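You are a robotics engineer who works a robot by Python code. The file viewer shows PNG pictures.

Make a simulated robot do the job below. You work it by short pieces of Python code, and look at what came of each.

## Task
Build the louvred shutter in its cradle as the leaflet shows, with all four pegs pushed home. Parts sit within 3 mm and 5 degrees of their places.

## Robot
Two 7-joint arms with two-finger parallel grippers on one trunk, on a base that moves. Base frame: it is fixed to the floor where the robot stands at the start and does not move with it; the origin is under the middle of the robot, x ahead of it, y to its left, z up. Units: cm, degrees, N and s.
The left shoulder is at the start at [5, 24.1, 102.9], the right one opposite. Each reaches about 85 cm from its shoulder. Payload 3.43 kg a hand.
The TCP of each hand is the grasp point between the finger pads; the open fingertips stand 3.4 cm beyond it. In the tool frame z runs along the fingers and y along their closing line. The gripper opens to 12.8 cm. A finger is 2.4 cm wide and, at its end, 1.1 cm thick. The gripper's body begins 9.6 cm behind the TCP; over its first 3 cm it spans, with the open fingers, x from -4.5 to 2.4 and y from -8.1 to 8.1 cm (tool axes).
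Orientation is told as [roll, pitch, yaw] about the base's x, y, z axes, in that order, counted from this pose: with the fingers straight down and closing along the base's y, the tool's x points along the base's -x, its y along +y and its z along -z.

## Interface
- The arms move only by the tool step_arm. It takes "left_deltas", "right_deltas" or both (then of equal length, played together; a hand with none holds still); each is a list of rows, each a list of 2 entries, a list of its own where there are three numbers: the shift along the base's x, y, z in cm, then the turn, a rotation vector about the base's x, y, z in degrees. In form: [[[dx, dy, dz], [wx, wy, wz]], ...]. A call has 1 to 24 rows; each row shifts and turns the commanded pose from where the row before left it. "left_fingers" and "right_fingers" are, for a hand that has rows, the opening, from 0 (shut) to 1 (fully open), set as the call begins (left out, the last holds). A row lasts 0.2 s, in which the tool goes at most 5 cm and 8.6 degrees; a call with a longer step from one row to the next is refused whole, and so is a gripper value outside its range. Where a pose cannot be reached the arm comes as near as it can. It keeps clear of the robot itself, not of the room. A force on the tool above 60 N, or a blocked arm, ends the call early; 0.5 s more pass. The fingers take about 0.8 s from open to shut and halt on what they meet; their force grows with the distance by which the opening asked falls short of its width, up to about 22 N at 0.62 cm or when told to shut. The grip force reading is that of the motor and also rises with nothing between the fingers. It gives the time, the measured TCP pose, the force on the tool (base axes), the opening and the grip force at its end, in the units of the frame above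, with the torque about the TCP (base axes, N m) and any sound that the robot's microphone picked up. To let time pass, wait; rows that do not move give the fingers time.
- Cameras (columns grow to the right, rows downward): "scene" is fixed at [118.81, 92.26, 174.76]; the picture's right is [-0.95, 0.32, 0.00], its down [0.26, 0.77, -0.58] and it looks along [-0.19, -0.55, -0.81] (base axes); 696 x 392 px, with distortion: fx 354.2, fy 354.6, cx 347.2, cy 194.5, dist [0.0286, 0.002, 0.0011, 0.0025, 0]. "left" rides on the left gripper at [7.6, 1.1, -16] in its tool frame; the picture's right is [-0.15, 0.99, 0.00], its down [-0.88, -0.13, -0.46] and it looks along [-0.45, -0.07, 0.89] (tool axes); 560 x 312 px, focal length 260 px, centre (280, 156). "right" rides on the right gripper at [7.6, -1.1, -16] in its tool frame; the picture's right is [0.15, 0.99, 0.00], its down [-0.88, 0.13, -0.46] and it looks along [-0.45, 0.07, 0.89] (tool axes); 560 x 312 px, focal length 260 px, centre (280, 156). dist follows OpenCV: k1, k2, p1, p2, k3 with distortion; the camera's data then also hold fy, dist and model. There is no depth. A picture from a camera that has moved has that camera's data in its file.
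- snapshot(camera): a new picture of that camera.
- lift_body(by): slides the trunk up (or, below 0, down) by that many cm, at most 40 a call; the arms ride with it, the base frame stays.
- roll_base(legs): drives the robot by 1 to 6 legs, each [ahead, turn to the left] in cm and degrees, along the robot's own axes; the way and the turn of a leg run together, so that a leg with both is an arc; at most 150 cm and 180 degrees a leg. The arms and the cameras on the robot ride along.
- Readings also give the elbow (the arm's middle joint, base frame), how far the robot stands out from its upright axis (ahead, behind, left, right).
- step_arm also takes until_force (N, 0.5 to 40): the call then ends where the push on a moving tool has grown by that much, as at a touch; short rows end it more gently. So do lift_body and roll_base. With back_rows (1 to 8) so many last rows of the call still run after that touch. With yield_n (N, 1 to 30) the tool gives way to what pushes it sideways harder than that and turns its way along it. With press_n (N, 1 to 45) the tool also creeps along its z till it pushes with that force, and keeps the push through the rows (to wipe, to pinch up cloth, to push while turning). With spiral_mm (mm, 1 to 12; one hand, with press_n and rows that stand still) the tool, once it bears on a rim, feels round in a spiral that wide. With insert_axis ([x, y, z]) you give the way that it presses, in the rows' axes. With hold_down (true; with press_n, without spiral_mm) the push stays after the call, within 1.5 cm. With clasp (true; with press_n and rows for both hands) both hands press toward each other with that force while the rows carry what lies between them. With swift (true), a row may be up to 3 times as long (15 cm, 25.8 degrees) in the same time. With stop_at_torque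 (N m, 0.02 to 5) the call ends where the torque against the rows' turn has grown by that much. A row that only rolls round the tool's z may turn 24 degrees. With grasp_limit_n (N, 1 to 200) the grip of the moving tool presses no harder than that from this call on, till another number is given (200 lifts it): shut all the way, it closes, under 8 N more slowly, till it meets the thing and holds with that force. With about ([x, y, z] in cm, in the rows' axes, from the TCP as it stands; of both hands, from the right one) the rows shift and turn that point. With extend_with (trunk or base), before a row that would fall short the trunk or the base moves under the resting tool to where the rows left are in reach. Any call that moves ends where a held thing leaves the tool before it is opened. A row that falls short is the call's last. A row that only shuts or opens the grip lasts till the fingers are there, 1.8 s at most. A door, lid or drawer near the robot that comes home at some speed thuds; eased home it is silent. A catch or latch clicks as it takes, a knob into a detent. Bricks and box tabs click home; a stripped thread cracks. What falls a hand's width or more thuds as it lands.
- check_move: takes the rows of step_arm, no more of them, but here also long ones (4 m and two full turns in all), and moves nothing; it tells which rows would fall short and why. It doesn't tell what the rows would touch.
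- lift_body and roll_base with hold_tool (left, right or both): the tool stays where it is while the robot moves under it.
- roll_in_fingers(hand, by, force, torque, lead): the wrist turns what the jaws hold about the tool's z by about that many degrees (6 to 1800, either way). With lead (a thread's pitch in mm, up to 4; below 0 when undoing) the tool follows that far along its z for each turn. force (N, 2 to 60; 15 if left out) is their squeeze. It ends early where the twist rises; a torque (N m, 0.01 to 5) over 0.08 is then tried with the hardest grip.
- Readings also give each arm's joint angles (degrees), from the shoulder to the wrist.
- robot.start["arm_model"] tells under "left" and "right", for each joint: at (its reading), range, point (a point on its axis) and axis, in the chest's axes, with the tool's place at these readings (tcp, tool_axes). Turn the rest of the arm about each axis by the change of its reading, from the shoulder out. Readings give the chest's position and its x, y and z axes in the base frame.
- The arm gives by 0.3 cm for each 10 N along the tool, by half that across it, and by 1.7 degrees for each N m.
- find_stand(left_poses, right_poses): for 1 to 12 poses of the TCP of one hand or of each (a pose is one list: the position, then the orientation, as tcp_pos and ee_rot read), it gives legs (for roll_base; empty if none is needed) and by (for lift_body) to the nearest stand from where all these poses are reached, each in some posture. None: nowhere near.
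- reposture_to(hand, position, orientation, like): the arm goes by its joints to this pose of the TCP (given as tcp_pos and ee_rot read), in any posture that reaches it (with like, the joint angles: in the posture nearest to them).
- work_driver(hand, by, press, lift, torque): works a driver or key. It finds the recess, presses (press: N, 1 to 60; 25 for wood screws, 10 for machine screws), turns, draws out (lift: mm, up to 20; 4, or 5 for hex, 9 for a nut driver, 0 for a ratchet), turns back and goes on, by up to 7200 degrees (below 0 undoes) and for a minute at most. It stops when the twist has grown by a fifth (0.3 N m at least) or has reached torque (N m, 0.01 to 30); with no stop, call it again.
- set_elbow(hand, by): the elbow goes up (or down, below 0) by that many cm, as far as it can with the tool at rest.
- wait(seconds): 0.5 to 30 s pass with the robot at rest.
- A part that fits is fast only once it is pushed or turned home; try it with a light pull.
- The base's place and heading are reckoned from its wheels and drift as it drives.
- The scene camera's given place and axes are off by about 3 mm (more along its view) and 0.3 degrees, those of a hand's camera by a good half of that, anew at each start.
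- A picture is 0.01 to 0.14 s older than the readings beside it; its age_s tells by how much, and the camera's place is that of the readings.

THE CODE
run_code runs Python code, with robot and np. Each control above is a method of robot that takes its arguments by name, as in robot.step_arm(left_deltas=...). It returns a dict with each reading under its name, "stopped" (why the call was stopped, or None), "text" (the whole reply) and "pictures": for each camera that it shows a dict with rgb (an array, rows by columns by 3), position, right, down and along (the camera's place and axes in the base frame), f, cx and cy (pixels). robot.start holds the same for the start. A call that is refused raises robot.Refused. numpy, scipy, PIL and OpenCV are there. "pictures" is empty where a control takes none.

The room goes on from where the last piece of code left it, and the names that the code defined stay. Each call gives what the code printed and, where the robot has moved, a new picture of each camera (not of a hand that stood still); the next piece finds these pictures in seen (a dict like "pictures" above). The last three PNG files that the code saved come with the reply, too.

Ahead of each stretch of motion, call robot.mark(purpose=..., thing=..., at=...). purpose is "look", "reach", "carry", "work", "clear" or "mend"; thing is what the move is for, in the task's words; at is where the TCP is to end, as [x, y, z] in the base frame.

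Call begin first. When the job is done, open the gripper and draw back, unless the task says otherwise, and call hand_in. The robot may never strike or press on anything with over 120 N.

Request:
begin()

```text
The code runs in /workdir/runs/start0.
t: 0.0
left_tcp_pos: [48.66, 17.39, 103.14]
left_ee_rot: [0.0, -0.1, 0.0]
left_force: [0.5, -0.9, -0.8]
left_ft_torque: [-0.01, -0.01, 0.02]
left_opening: 12.78
left_grasp_force: 0.1
left_joint angles: [115.1, 30.2, -84.1, 77.7, -71.7, 112.1, -127.8]
left_elbow: [30.35, 38.03, 114.79]
right_tcp_pos: [41.45, -15.12, 97.86]
right_ee_rot: [0.1, 0.1, 0.0]
right_force: [-0.3, 0.4, -0.5]
right_ft_torque: [0.0, -0.01, -0.01]
right_opening: 12.83
right_grasp_force: 0.1
right_joint angles: [100.2, 34.3, -68.0, 101.1, -75.1, 115.2, -108.3]
right_elbow: [31.15, -39.99, 108.15]
trunk travel left (down, up): [-20.0, 20.1]
robot x, y, heading: [0.05, 0.09, 0.0]
stands out: [53.3, 28.0, 44.6, 46.9]
chest position: [-0.02, 0.03, 102.93]
chest axes: [[1.0, 0.0, 0.0], [0.0, 1.0, 0.0], [0.0, 0.0, 1.0]]
at 0 s; pictures: scene, right, left
```

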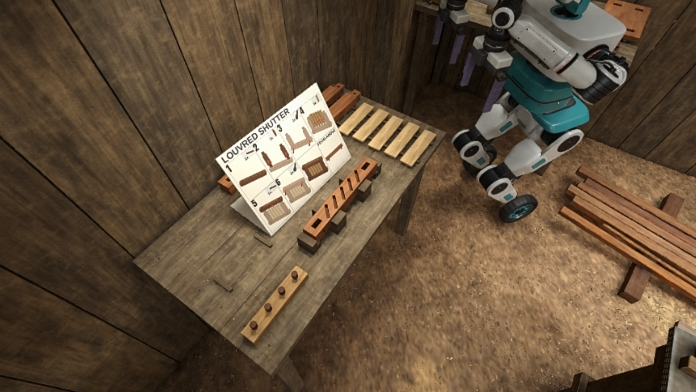

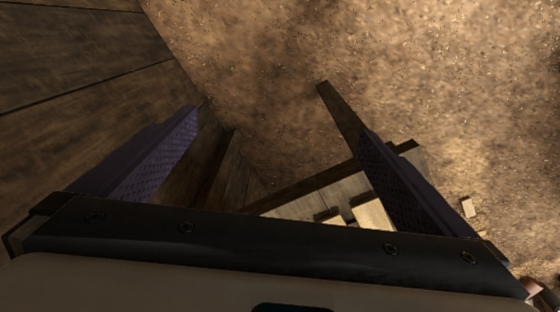

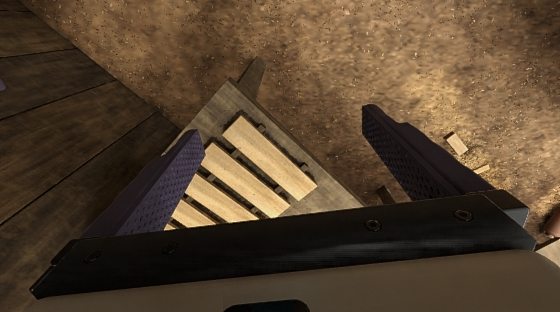

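```python
from PIL import Image
import cv2, json
print(robot.start.keys())
for k,v in robot.start.items():
    if k not in('pictures','text'): print(k,v)
P=robot.start['pictures']
for c in P:
    print(c,{k:(v if k!='rgb' else v.shape) for k,v in P[c].items()})
im=P['scene']['rgb']
def crop(im,x0,y0,x1,y1,s,name):
    Image.fromarray(im[y0:y1,x0:x1]).resize(((x1-x0)*s,(y1-y0)*s),Image.LANCZOS).save(name)
crop(im,205,70,365,245,6,'a.png')
crop(im,220,70,460,360,4,'b.png')
```

```text
dict_keys(['stopped', 'text', 't', 'left_tcp_pos', 'left_ee_rot', 'left_force', 'left_ft_torque', 'left_opening', 'left_grasp_force', 'left_joint angles', 'left_elbow', 'right_tcp_pos', 'right_ee_rot', 'right_force', 'right_ft_torque', 'right_opening', 'right_grasp_force', 'right_joint angles', 'right_elbow', 'trunk travel left (down, up)', 'robot x, y, heading', 'stands out', 'chest position', 'chest axes', 'pictures', 'arm_model'])
stopped None
t 0.0
left_tcp_pos [48.66, 17.39, 103.14]
left_ee_rot [0.0, -0.1, 0.0]
left_force [0.5, -0.9, -0.8]
left_ft_torque [-0.01, -0.01, 0.02]
left_opening 12.78
left_grasp_force 0.1
left_joint angles [115.1, 30.2, -84.1, 77.7, -71.7, 112.1, -127.8]
left_elbow [30.35, 38.03, 114.79]
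right_tcp_pos [41.45, -15.12, 97.86]
right_ee_rot [0.1, 0.1, 0.0]
right_force [-0.3, 0.4, -0.5]
right_ft_torque [0.0, -0.01, -0.01]
right_opening 12.83
right_grasp_force 0.1
right_joint angles [100.2, 34.3, -68.0, 101.1, -75.1, 115.2, -108.3]
right_elbow [31.15, -39.99, 108.15]
trunk travel left (down, up) [-20.0, 20.1]
robot x, y, heading [0.05, 0.09, 0.0]
stands out [53.3, 28.0, 44.6, 46.9]
chest position [-0.02, 0.03, 102.93]
chest axes [[1.0, 0.0, 0.0], [0.0, 1.0, 0.0], [0.0, 0.0, 1.0]]
arm_model {'left': {'at': [115.06, 30.23, -84.11, 77.65, -71.72, 112.08, -127.84], 'range': [[-66.0, 170.0], [-23.0, 147.0], [-147.0, 147.0], [2.0, 144.0], [-164.0, 164.0], [-115.0, 115.0], [-172.0, 172.0]], 'point': [[5.0, 17.68, 0.0], [5.0, 24.12, 0.0], [12.28, 28.8, 3.4], [30.08, 38.01, 11.95], [36.89, 32.33, 16.15], [48.48, 17.4, 23.83], [48.49, 17.41, 18.33]], 'axis': [[0.0, -1.0, 0.0], [-0.4236, 0.0, 0.9059], [-0.7826, -0.5035, -0.3659], [0.4682, -0.0887, -0.8792], [-0.5681, 0.7318, -0.3764], [0.7895, 0.6137, 0.0017], [-0.0016, -0.0006, 1.0]], 'slides': [False, False, False, False, False, False, False], 'tcp': [48.52, 17.42, 0.23], 'tool_axes': [[-1.0, -0.0003, -0.0016], [-0.0003, 1.0, 0.0006], [0.0016, 0.0006, -1.0]]}, 'right': {'at': [100.23, 34.31, -67.98, 101.05, -75.11, 115.16, -108.27], 'range': [[-66.0, 170.0], [-23.0, 147.0], [-147.0, 147.0], [2.0, 144.0], [-164.0, 164.0], [-115.0, 115.0], [-172.0, 172.0]], 'point': [[5.0, -17.67, 0.0], [5.0, -24.11, 0.0], [12.56, -29.36, 1.36], [31.1, -40.06, 5.47], [35.58, -32.62, 10.01], [41.37, -15.08, 18.69], [41.37, -15.08, 13.19]], 'axis': [[0.0, -1.0, 0.0], [0.1775, 0.0, -0.9841], [0.8129, -0.5636, 0.1466], [-0.3725, -0.3097, 0.8748], [0.2835, 0.8596, 0.425], [-0.9497, 0.3131, 0.0002], [-0.0003, -0.0001, -1.0]], 'slides': [False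, False, False, False, False, False, False], 'tcp': [41.36, -15.08, -4.91], 'tool_axes': [[-1.0, -0.0003, 0.0003], [-0.0003, 1.0, -0.0001], [-0.0003, -0.0001, -1.0]]}}
scene {'position': array([118.81,  92.26, 174.76]), 'right': array([-0.9457,  0.3249,  0.    ]), 'down': array([ 0.2635,  0.7671, -0.585 ]), 'along': array([-0.1901, -0.5532, -0.8111]), 'f': 354.2, 'cx': 347.2, 'cy': 194.5, 'fy': 354.6, 'dist': array([0.0286, 0.002 , 0.0011, 0.0025, 0.    ]), 'model': 'radial', 'age_s': 0.037, 'rgb': (392, 696, 3)}
right {'position': array([ 33.79, -16.24, 113.96]), 'right': array([-1.465e-01,  9.892e-01, -9.000e-04]), 'down': array([0.8809, 0.1309, 0.4549]), 'along': array([ 0.45  ,  0.0659, -0.8906]), 'f': 259.7, 'cx': 280.0, 'cy': 156.0, 'age_s': 0.029, 'rgb': (312, 560, 3)}
left {'position': array([ 40.9 ,  18.67, 119.06]), 'right': array([ 1.463e-01,  9.893e-01, -9.000e-04]), 'down': array([ 0.8798, -0.1298,  0.4572]), 'along': array([ 0.4522, -0.0677, -0.8893]), 'f': 259.7, 'cx': 280.0, 'cy': 156.0, 'age_s': 0.043, 'rgb': (312, 560, 3)}
at 0 s; pictures: a.png, b.png
```

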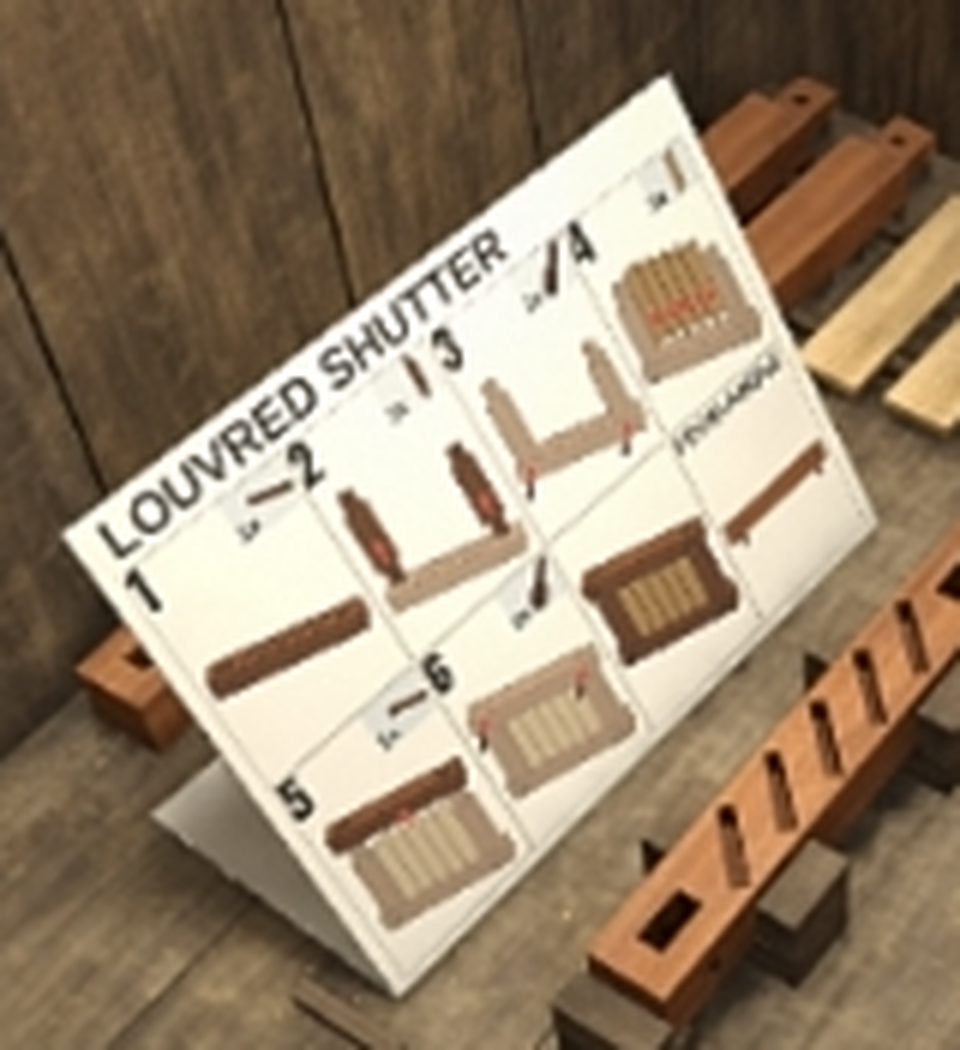

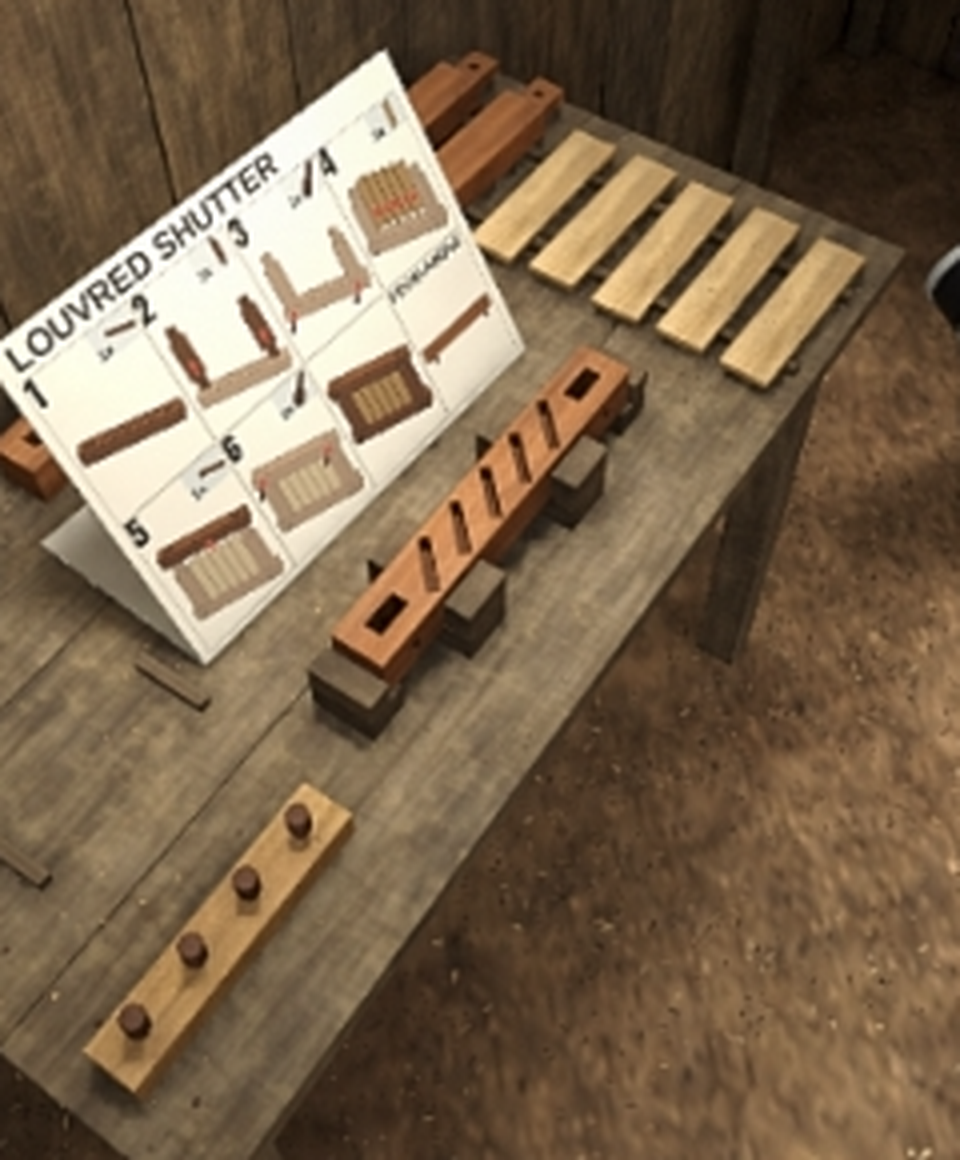

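```python
from scipy.spatial.transform import Rotation as Rot
from scipy.optimize import least_squares
np.set_printoptions(precision=2,suppress=True,linewidth=150)
def ray(cam,u,v):
    fx=cam['f']; fy=cam.get('fy',fx)
    if 'dist' in cam:
        K=np.array([[fx,0,cam['cx']],[0,fy,cam['cy']],[0,0,1.]])
        p=cv2.undistortPoints(np.array([[[u,v]]],float),K,np.array(cam['dist'],float))[0,0]
    else: p=((u-cam['cx'])/fx,(v-cam['cy'])/fy)
    d=np.array(cam['right'])*p[0]+np.array(cam['down'])*p[1]+np.array(cam['along'])
    return np.array(cam['position'],float),d/np.linalg.norm(d)
def onz(cam,u,v,z):
    o,d=ray(cam,u,v); return o+d*(z-o[2])/d[2]
def proj(cam,p):
    p=np.atleast_2d(np.array(p,float))-cam['position']
    x=p@cam['right']/(p@cam['along']); y=p@cam['down']/(p@cam['along'])
    if 'dist' in cam:
        k1,k2,p1,p2,k3=cam['dist']; r2=x*x+y*y; f=1+k1*r2+k2*r2*r2+k3*r2**3
        x,y=x*f+2*p1*x*y+p2*(r2+2*x*x), y*f+p1*(r2+2*y*y)+2*p2*x*y
    return np.stack([cam['cx']+cam['f']*x,cam['cy']+cam.get('fy',cam['f'])*y],-1).squeeze()
def tri(obs):
    A=np.zeros((3,3));b=np.zeros(3);R=[]
    for cam,u,v in obs:
        o,d=ray(cam,u,v); M=np.eye(3)-np.outer(d,d); A+=M;b+=M@o;R.append((o,M))
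    p=np.linalg.solve(A,b)
    return p,[round(float(np.linalg.norm(M@(p-o))),2) for o,M in R]
from PIL import ImageDraw
def crop(im,x0,y0,x1,y1,s,name,grid=10,gamma=1.0,pts=None,lines=None):
    a=im[y0:y1,x0:x1].astype(np.float32)
    if gamma!=1: a=255*(a/255)**gamma
    I=Image.fromarray(a.clip(0,255).astype(np.uint8)).resize(((x1-x0)*s,(y1-y0)*s),Image.BICUBIC)
    D=ImageDraw.Draw(I)
    f=lambda u,v:((u-x0+.5)*s,(v-y0+.5)*s)
    if grid:
        for u in range(-(-x0//grid)*grid,x1,grid):
            X=f(u,0)[0]; D.line([X,0,X,8],fill=(0,255,255)); D.text((X+2,8),str(u),fill=(0,255,255))
            for v in range(-(-y0//grid)*grid,y1,grid):
                X,Y=f(u,v); D.ellipse([X-1,Y-1,X+1,Y+1],fill=(0,255,255))
        for v in range(-(-y0//grid)*grid,y1,grid):
            Y=f(0,v)[1]; D.line([0,Y,8,Y],fill=(0,255,255)); D.text((10,Y-5),str(v),fill=(0,255,255))
    if pts is not None:
        for u,v in np.atleast_2d(pts):
            X,Y=f(u,v); D.line([X-5,Y,X+5,Y],fill=(0,255,0)); D.line([X,Y-5,X,Y+5],fill=(0,255,0))
    if lines is not None:
        for L in lines:
            D.line([f(*q) for q in L],fill=(0,255,0))
    I.save(name)
S0=P['scene'];L0=P['left'];R0=P['right']
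s1=robot.snapshot(camera='scene')
print(s1.keys())
d=s1['pictures']['scene']['rgb'].astype(float)-S0['rgb']
print(d.std())
crop(L0['rgb'],150,50,380,240,5,'a.png',gamma=.8)
crop(S0['rgb'],310,70,460,190,8,'b.png',gamma=.8)
crop(R0['rgb'],240,130,440,240,5,'c.png',gamma=.8)
```

```text
dict_keys(['stopped', 'text', 'taken', 'pictures'])
1.081575045288657
at 0 s; pictures: a.png, b.png, c.png
```

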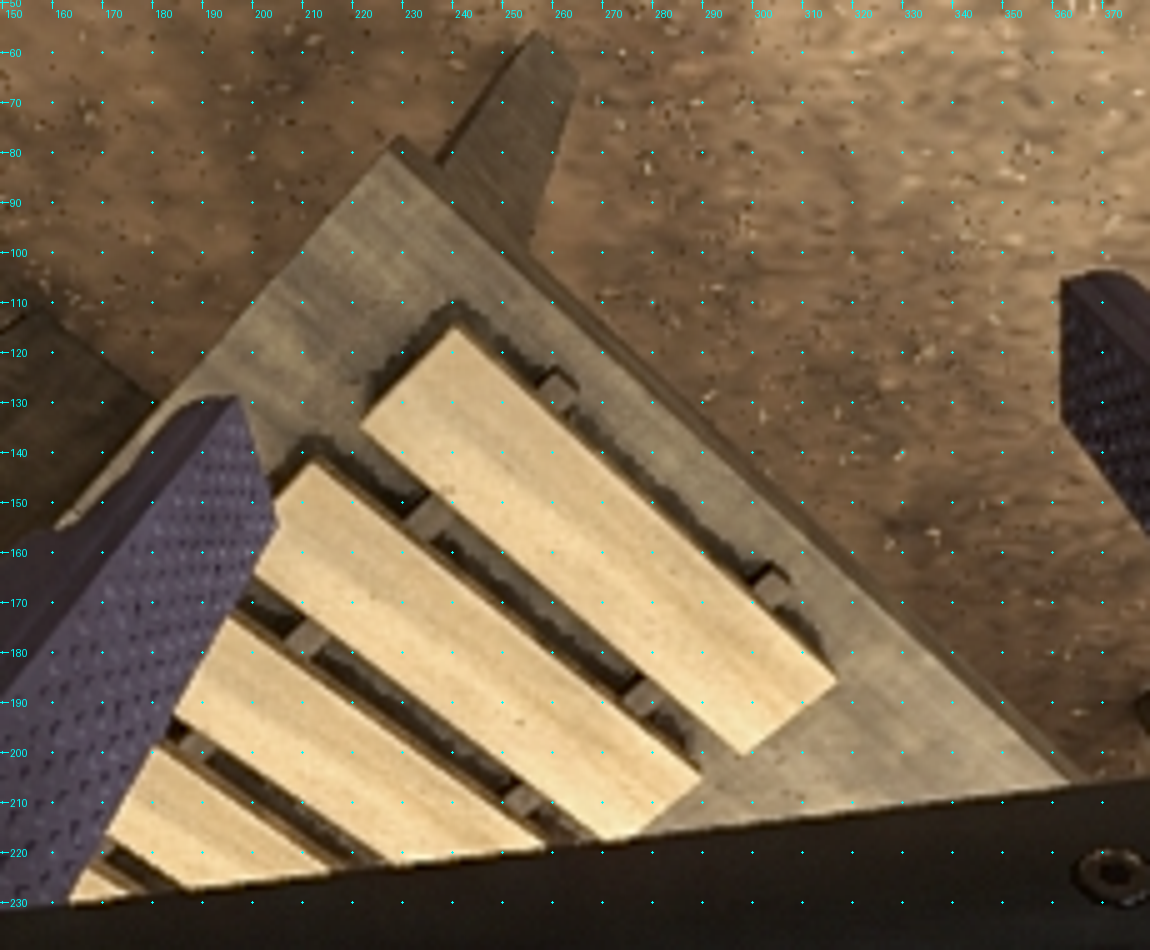

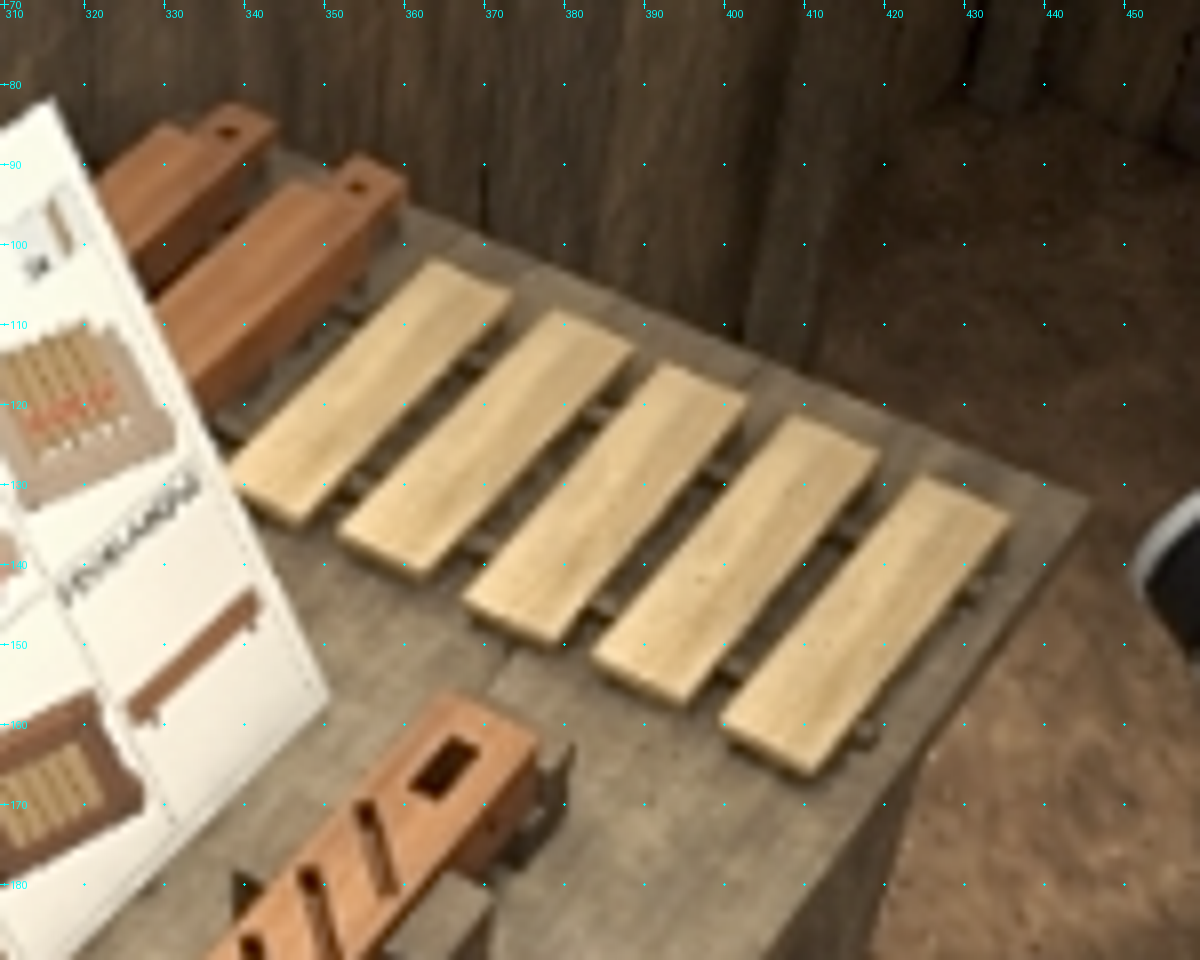

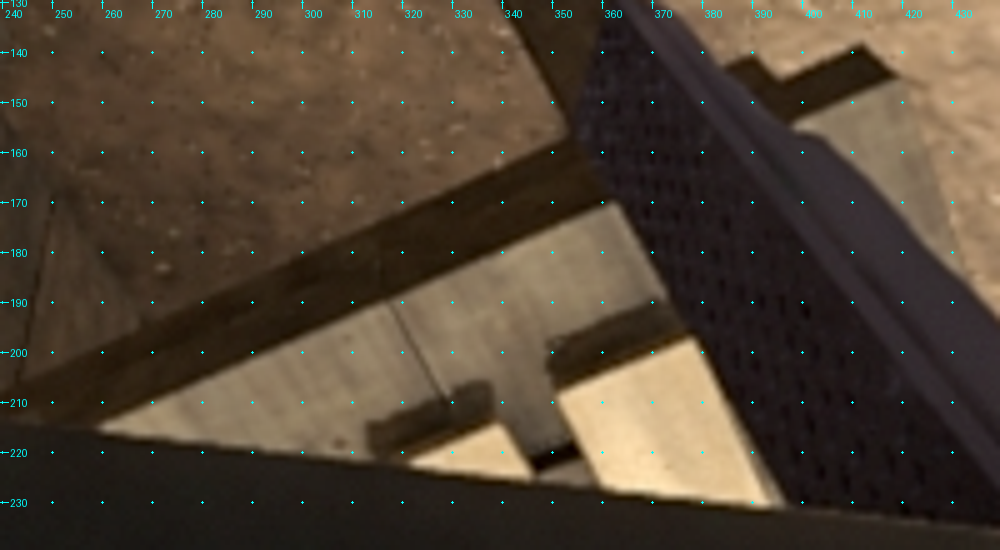

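```python
for n,a,b in [('tabcorner',(445.5,131.5),(227.5,79.5)),('s1',(436,134),(240.7,115)),('s2',(424.5,128.8),(221.7,134.7)),('s3',(411,165.3),(316.8,185.7)),('s4',(399.5,159.5),(298.3,200.7)),('t1',(419.3,126),(212,141.7)),('t3',(395,156.7),(289.8,205))]:
    print(n,tri([(S0,*a),(L0,*b)]))
crop(S0['rgb'],285,145,395,265,9,'a.png',gamma=.8)
crop(S0['rgb'],200,220,320,385,7,'b.png',gamma=.8)
crop(S0['rgb'],120,130,290,310,6,'c.png',gamma=.7)
```

```text
tabcorner (array([48.31,  8.27, 74.9 ]), [0.6, 0.6])
s1 (array([53.9 ,  9.72, 76.86]), [0.35, 0.35])
s2 (array([56.89,  5.69, 76.89]), [0.3, 0.3])
s3 (array([69.86, 21.28, 77.18]), [0.36, 0.36])
s4 (array([72.74, 17.4 , 77.29]), [0.28, 0.28])
t1 (array([58.03,  3.54, 76.75]), [0.36, 0.36])
t3 (array([73.69, 15.55, 77.16]), [0.31, 0.31])
at 0 s; pictures: a.png, b.png, c.png
```

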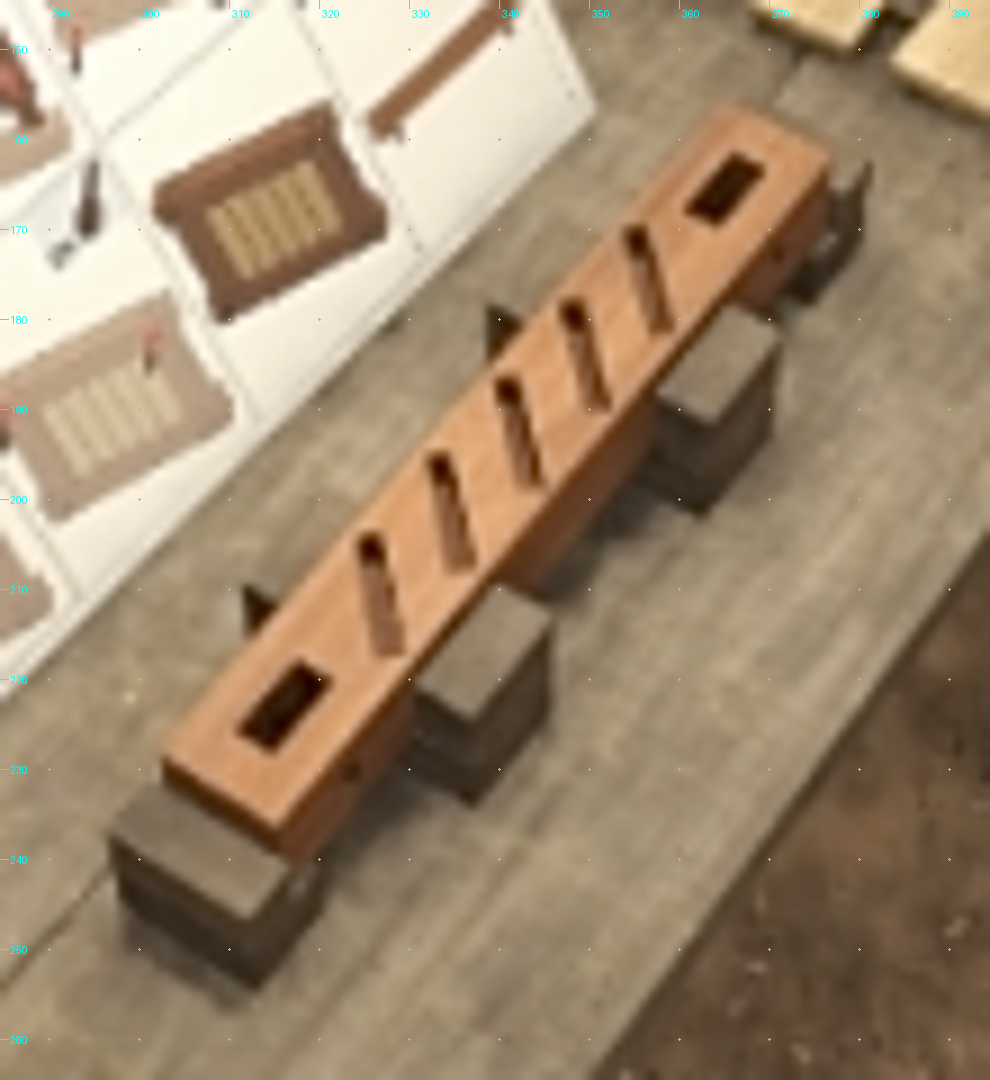

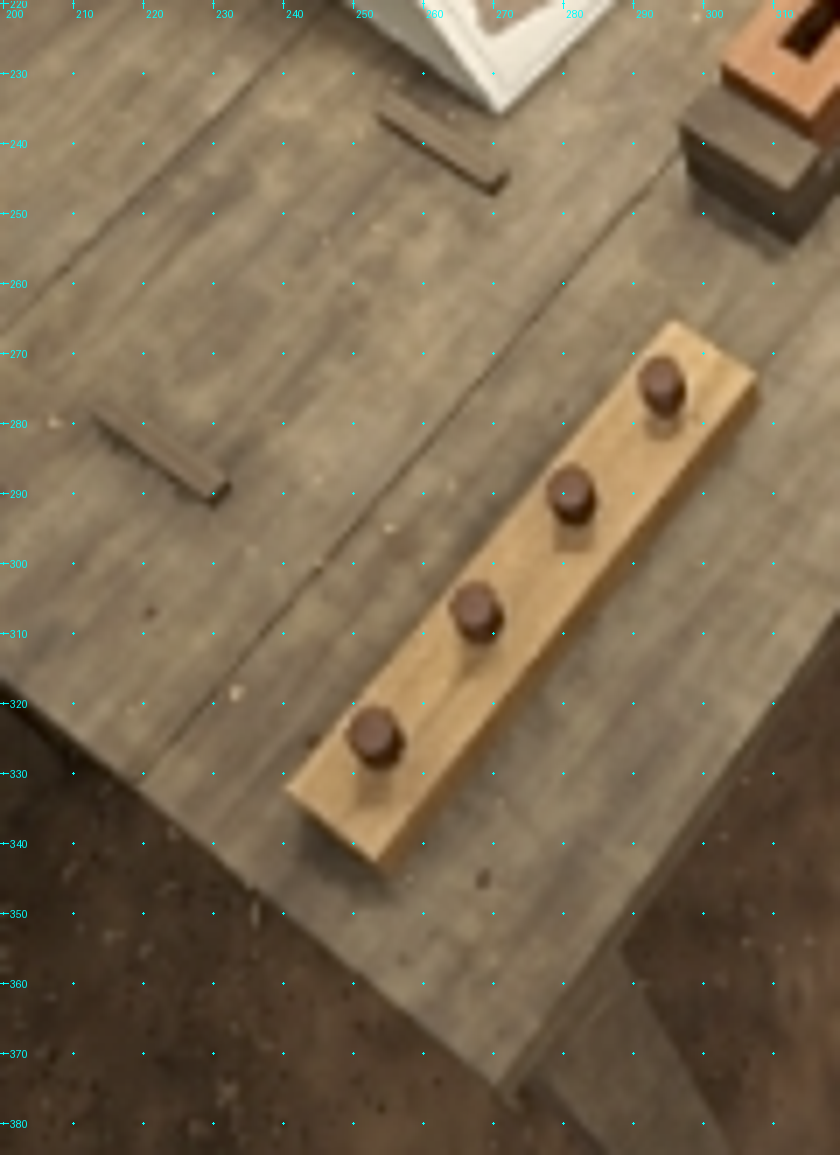

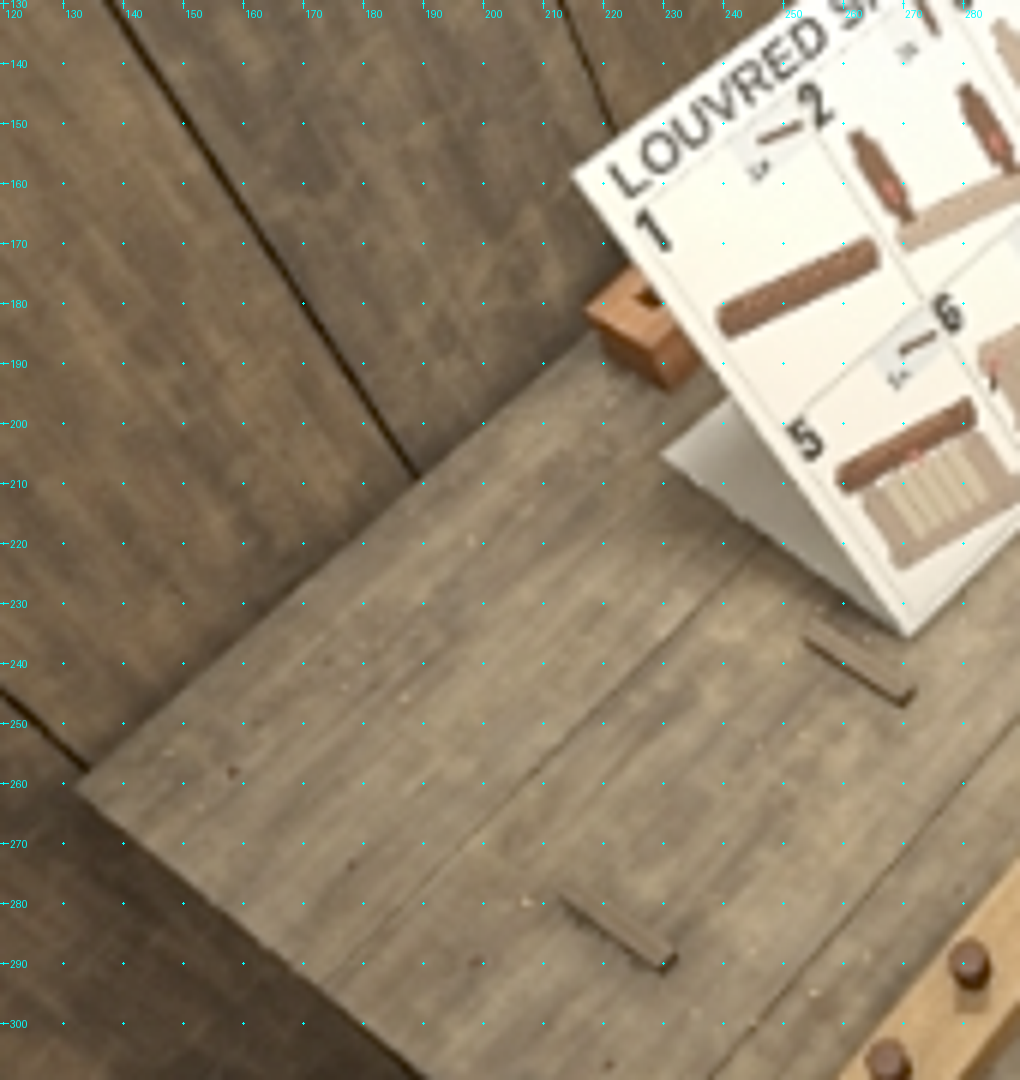

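```python
A=onz(S0,445.5,131.5,75);B=onz(S0,270.5,374.5,75);C=onz(S0,132,261,75)
print(A,B,C,np.linalg.norm(B-A),np.linalg.norm(C-B))
e=(B-A)/np.linalg.norm(B-A); print(np.degrees(np.arctan2(e[1],e[0])), np.degrees(np.arctan2(*(C-B)[1::-1])))
# table frame: X into the table, Y along the front edge (to the left when facing the table)
TY=np.array([e[0],e[1],0]);TX=np.array([e[1],-e[0],0]);TO=(A+B)/2;TO[2]=0
TR=np.stack([TX,TY,[0,0,1]],1)
def T2B(p): return TO+np.array(p,float)@TR.T
def B2T(p): return (np.array(p,float)-TO)@TR
print(TO,TX,TY,B2T([0,0,0]))
def topview(cam,z,xr,yr,s,name,grid=5,gamma=.8,tb=None):
    tb=tb or T2B
    W=int((yr[1]-yr[0])*s);H=int((xr[1]-xr[0])*s)
    yy,xx=np.meshgrid(yr[1]-(np.arange(W)+.5)/s,xr[1]-(np.arange(H)+.5)/s)
    p=tb(np.stack([xx.ravel(),yy.ravel(),np.full(xx.size,z)],1))
    uv=proj(cam,p).reshape(H,W,2).astype(np.float32)
    a=cv2.remap(cam['rgb'],uv[...,0],uv[...,1],cv2.INTER_CUBIC)
    a=(255*(a/255.)**gamma).astype(np.uint8)
    I=Image.fromarray(a);D=ImageDraw.Draw(I)
    if grid:
      for x in np.arange(np.ceil(xr[0]/grid)*grid,xr[1],grid):
        Y=(xr[1]-x)*s; D.text((2,Y-5),'%g'%x,fill=(0,255,255))
        for y in np.arange(np.ceil(yr[0]/grid)*grid,yr[1],grid):
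            X=(yr[1]-y)*s; D.ellipse([X-1,Y-1,X+1,Y+1],fill=(0,255,255))
      for y in np.arange(np.ceil(yr[0]/grid)*grid,yr[1],grid):
        D.text(((yr[1]-y)*s-5,2),'%g'%y,fill=(0,255,255))
    if name: I.save(name)
    return a
topview(S0,75,(-10,75),(-65,65),10,'a.png');
topview(S0,81,(0,30),(-30,30),22,'b.png',grid=2);
for n,uv,z in [('leafBL',(271,235.5),75),('leafBR',(350.5,157),75),('leafback',(229.5,205),75)]:
    print(n,B2T(onz(S0,*uv,z)))
for z in (90,95,100,105): print(z,B2T(onz(S0,215,158.5,z)),B2T(onz(S0,316,81.5,z)))
```

```text
[48.61  7.76 75.  ] [132.    70.83  75.  ] [165.36  26.42  75.  ] 104.55635863159011 55.54638935959693
37.10214920696286 -53.08629884746511
[90.3  39.29  0.  ] [ 0.6 -0.8  0. ] [0.8 0.6 0. ] [-23.13 -95.73   0.  ]
leafBL [26.35 22.04 75.  ]
leafBR [ 23.78 -20.1   75.  ]
leafback [45.85 20.95 75.  ]
90 [51.82 15.73 90.  ] [ 48.7  -33.49  90.  ]
95 [47.29 18.03 95.  ] [ 44.35 -28.29  95.  ]
100 [ 42.75  20.33 100.  ] [ 40.   -23.09 100.  ]
105 [ 38.22  22.63 105.  ] [ 35.65 -17.89 105.  ]
at 0 s; pictures: a.png, b.png
```

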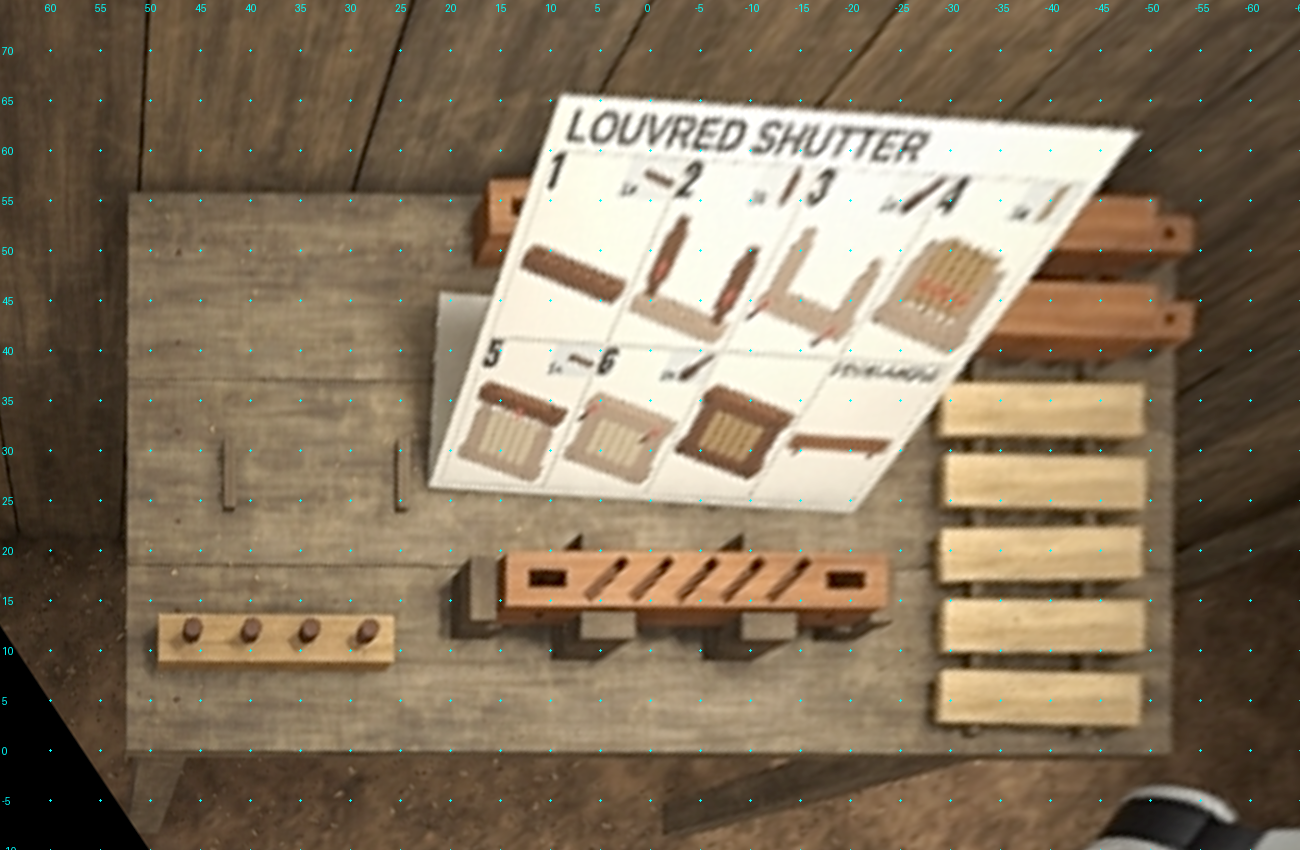

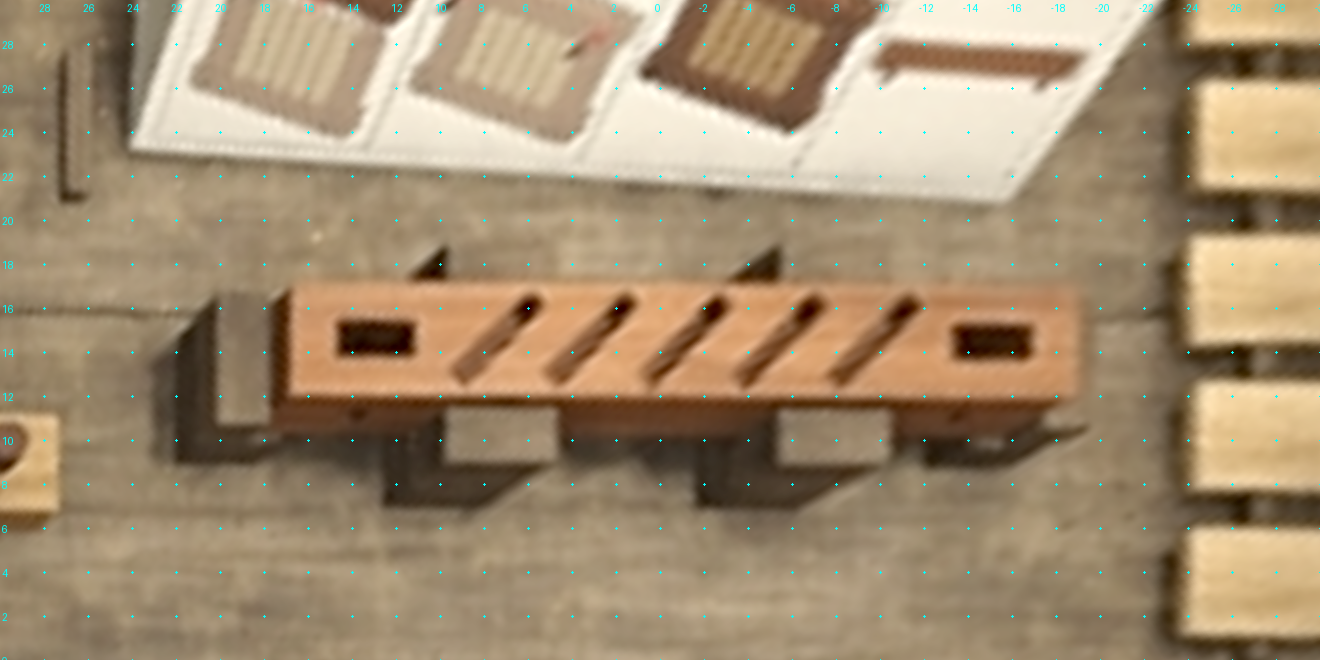

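```python
crop(S0['rgb'],400,0,696,392,3,'a.png',gamma=.6,grid=20)
crop(S0['rgb'],0,180,350,392,4,'b.png',gamma=.5,grid=20)
topview(S0,0,(-150,110),(-200,110),4,'c.png',grid=20,gamma=.55);
```

```text
at 0 s; pictures: a.png, b.png, c.png
```

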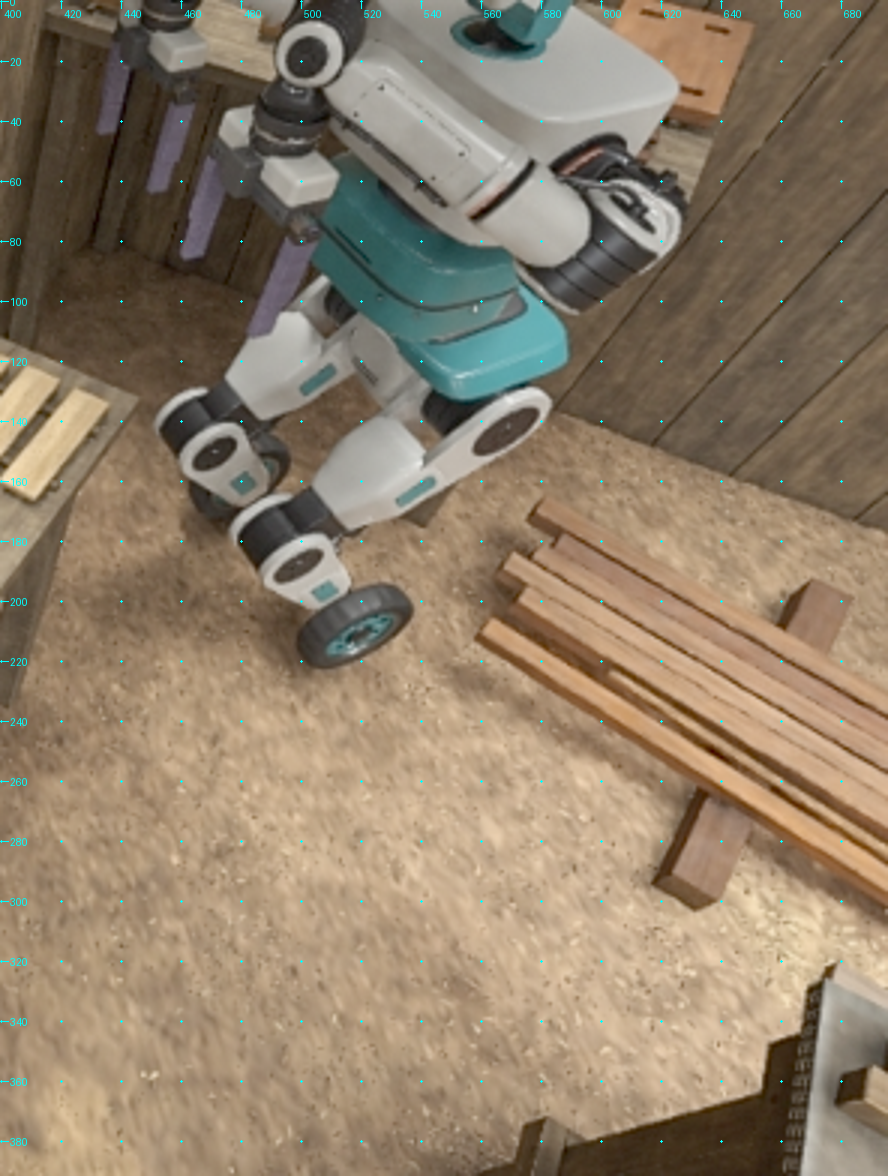

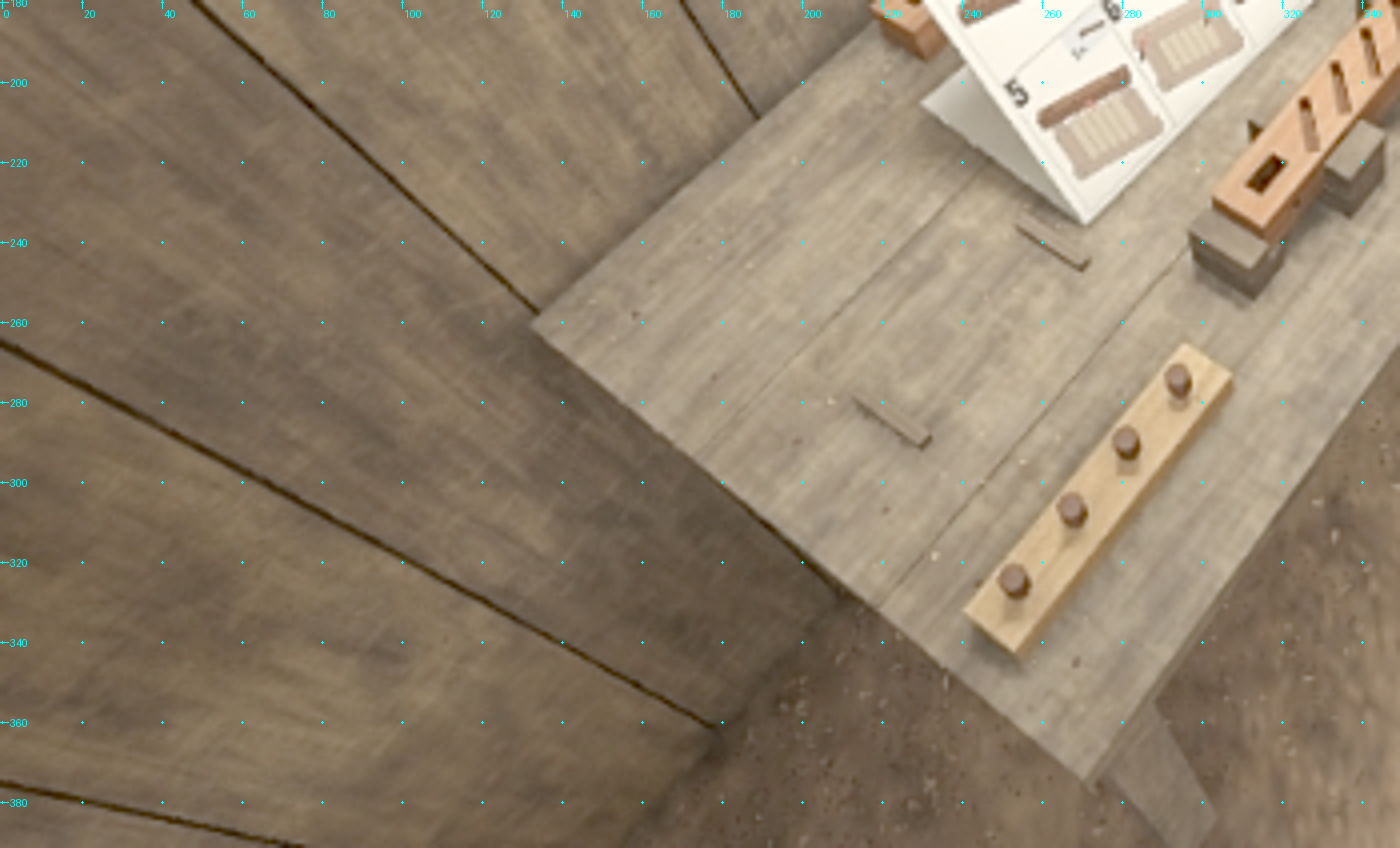

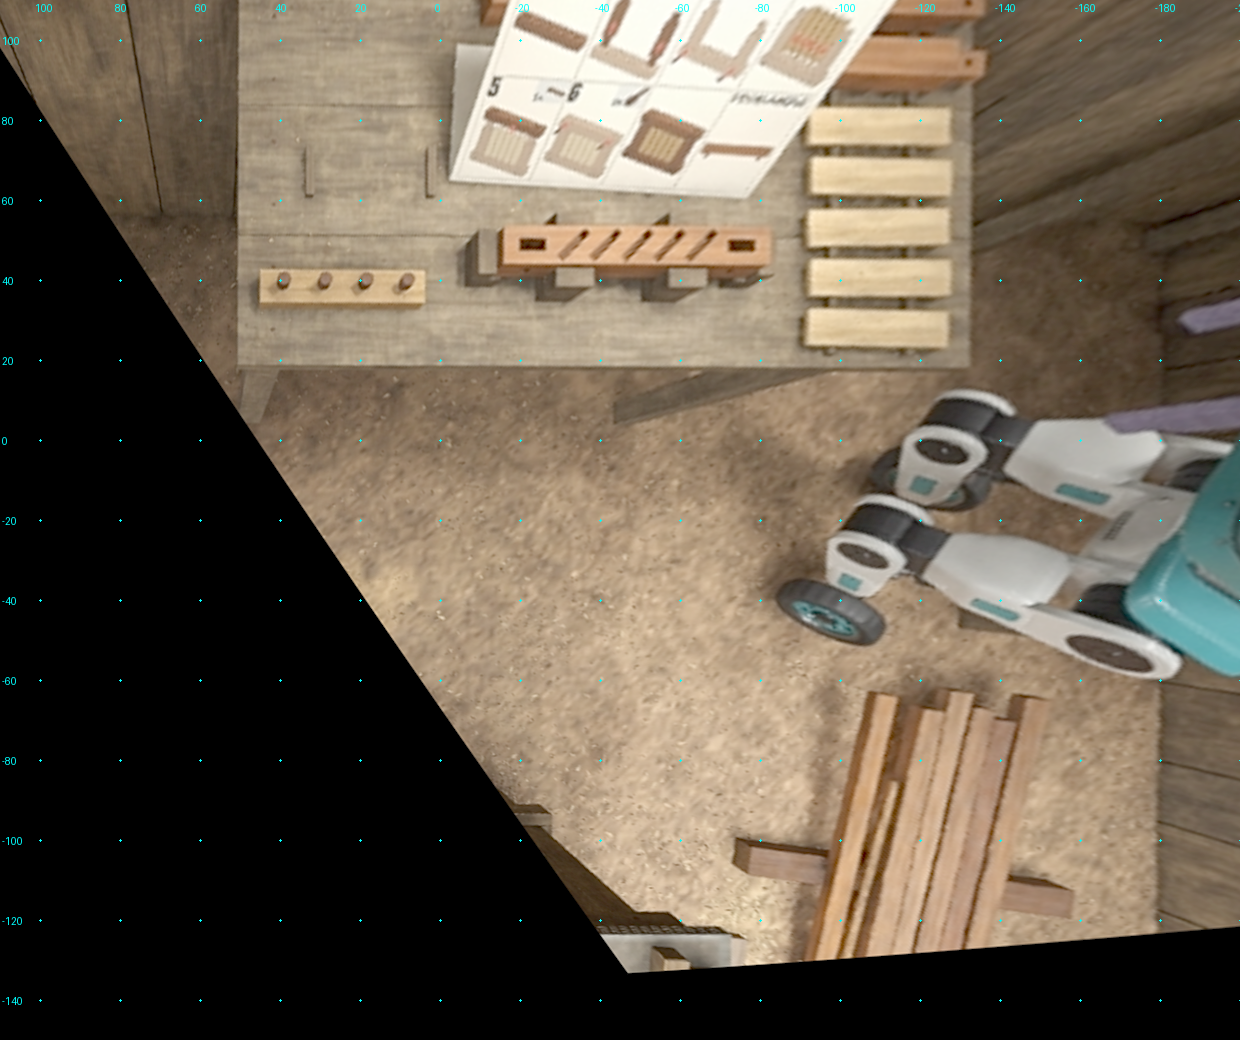

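```python
def ony(cam,u,v,y):
    o,d=ray(cam,u,v); return o+d*(y-o[1])/d[1]
for n,uv in [('wheelL',(520,209)),('kneeL',(499,188)),('hipL',(568,141)),('kneefront',(478,177)),('tealfrontL',(545,125)),('tealbackL',(588,115))]:
    print(n,[ony(S0,*uv,y) for y in (15,19,23)])
print('kneeR',[ony(S0,470,150,y) for y in (-5,-9,-13)],'wheelR',[ony(S0,480,158,y) for y in (-15,-19,-23)])
for n,uv in [('legR',(402.5,235.5)),('legR2',(394,232)),('wall',(178,361)),('wall2',(210,331))]:
    print(n,B2T(onz(S0,*uv,0)))
AM=robot.start['arm_model']
def fk(side,q,full=False):
    m=AM[side]; R=np.eye(3); t=np.zeros(3); pts=[];axs=[]
    for i in range(7):
        p=np.array(m['point'][i]);a=np.array(m['axis'][i]);a=a/np.linalg.norm(a)
        pts.append(R@p+t);axs.append(R@a)
        Ri=Rot.from_rotvec(a*np.radians(q[i]-m['at'][i])).as_matrix()
        t=t+R@(p-Ri@p); R=R@Ri
    tcp=R@np.array(m['tcp'])+t; Rt=R@np.array(m['tool_axes']).T
    return (tcp,Rt,np.array(pts),np.array(axs)) if full else (tcp,Rt)
for s in ('left','right'):
    p=np.array(AM[s]['point']);print(np.linalg.norm(p[3]-p[1]),np.linalg.norm(p[5]-p[3]),np.linalg.norm(AM[s]['tcp']-p[5]))
    print(fk(s,[0,0,0,0,0,0,0],True)[:3])
import inspect
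print([a for a in dir(robot) if not a.startswith('_')])
```

```text
wheelL [array([-15.65,  15.  ,  -1.69]), array([-8.69, 19.  ,  7.45]), array([-1.73, 23.  , 16.58])]
kneeL [array([11.37, 15.  , 30.7 ]), array([16.94, 19.  , 38.16]), array([22.5 , 23.  , 45.62])]
hipL [array([-14.76,  15.  ,  55.34]), array([-7.85, 19.  , 61.52]), array([-0.93, 23.  , 67.7 ])]
kneefront [array([28.74, 15.  , 46.64]), array([33.4 , 19.  , 53.28]), array([38.06, 23.  , 59.91])]
tealfrontL [array([ 6.24, 15.  , 71.71]), array([12.07, 19.  , 77.05]), array([17.89, 23.  , 82.38])]
tealbackL [array([-15.43,  15.  ,  70.63]), array([-8.48, 19.  , 76.02]), array([-1.53, 23.  , 81.42])]
kneeR [array([19.43, -5.  , 41.13]), array([15.34, -9.  , 35.63]), array([ 11.25, -13.  ,  30.14])] wheelR [array([ -0.71, -15.  ,  17.04]), array([ -5.17, -19.  ,  11.16]), array([ -9.62, -23.  ,   5.28])]
legR [  3.82 -43.7    0.  ]
legR2 [  8.86 -43.     0.  ]
wall [57.17 69.37  0.  ]
wall2 [54.9  52.42  0.  ]
31.060280101763407 30.0743495357755 23.600042372843316
(array([  5.  ,  24.13, -84.6 ]), array([[-1., -0.,  0.],
       [-0.,  1.,  0.],
       [-0.,  0., -1.]]), array([[  5.  ,  17.68,   0.  ],
       [  5.  ,  24.12,   0.  ],
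       [  5.  ,  24.12,  -9.3 ],
       [  6.99,  24.12, -31.  ],
       [  4.99,  24.12, -40.6 ],
       [  4.99,  24.13, -61.  ],
       [  5.  ,  24.12, -66.5 ]]))
31.073033324733526 30.07061189932789 23.600002118643975
(array([  4.99, -24.11, -84.61]), array([[-1.,  0., -0.],
       [ 0.,  1.,  0.],
       [ 0.,  0., -1.]]), array([[  5.  , -17.67,   0.  ],
       [  5.  , -24.11,   0.  ],
       [  5.  , -24.12,  -9.3 ],
       [  7.  , -24.12, -31.01],
       [  5.01, -24.12, -40.6 ],
       [  5.  , -24.11, -61.01],
       [  5.  , -24.11, -66.51]]))
['Refused', 'start']
at 0 s; pictures: none, as the robot has not moved
```

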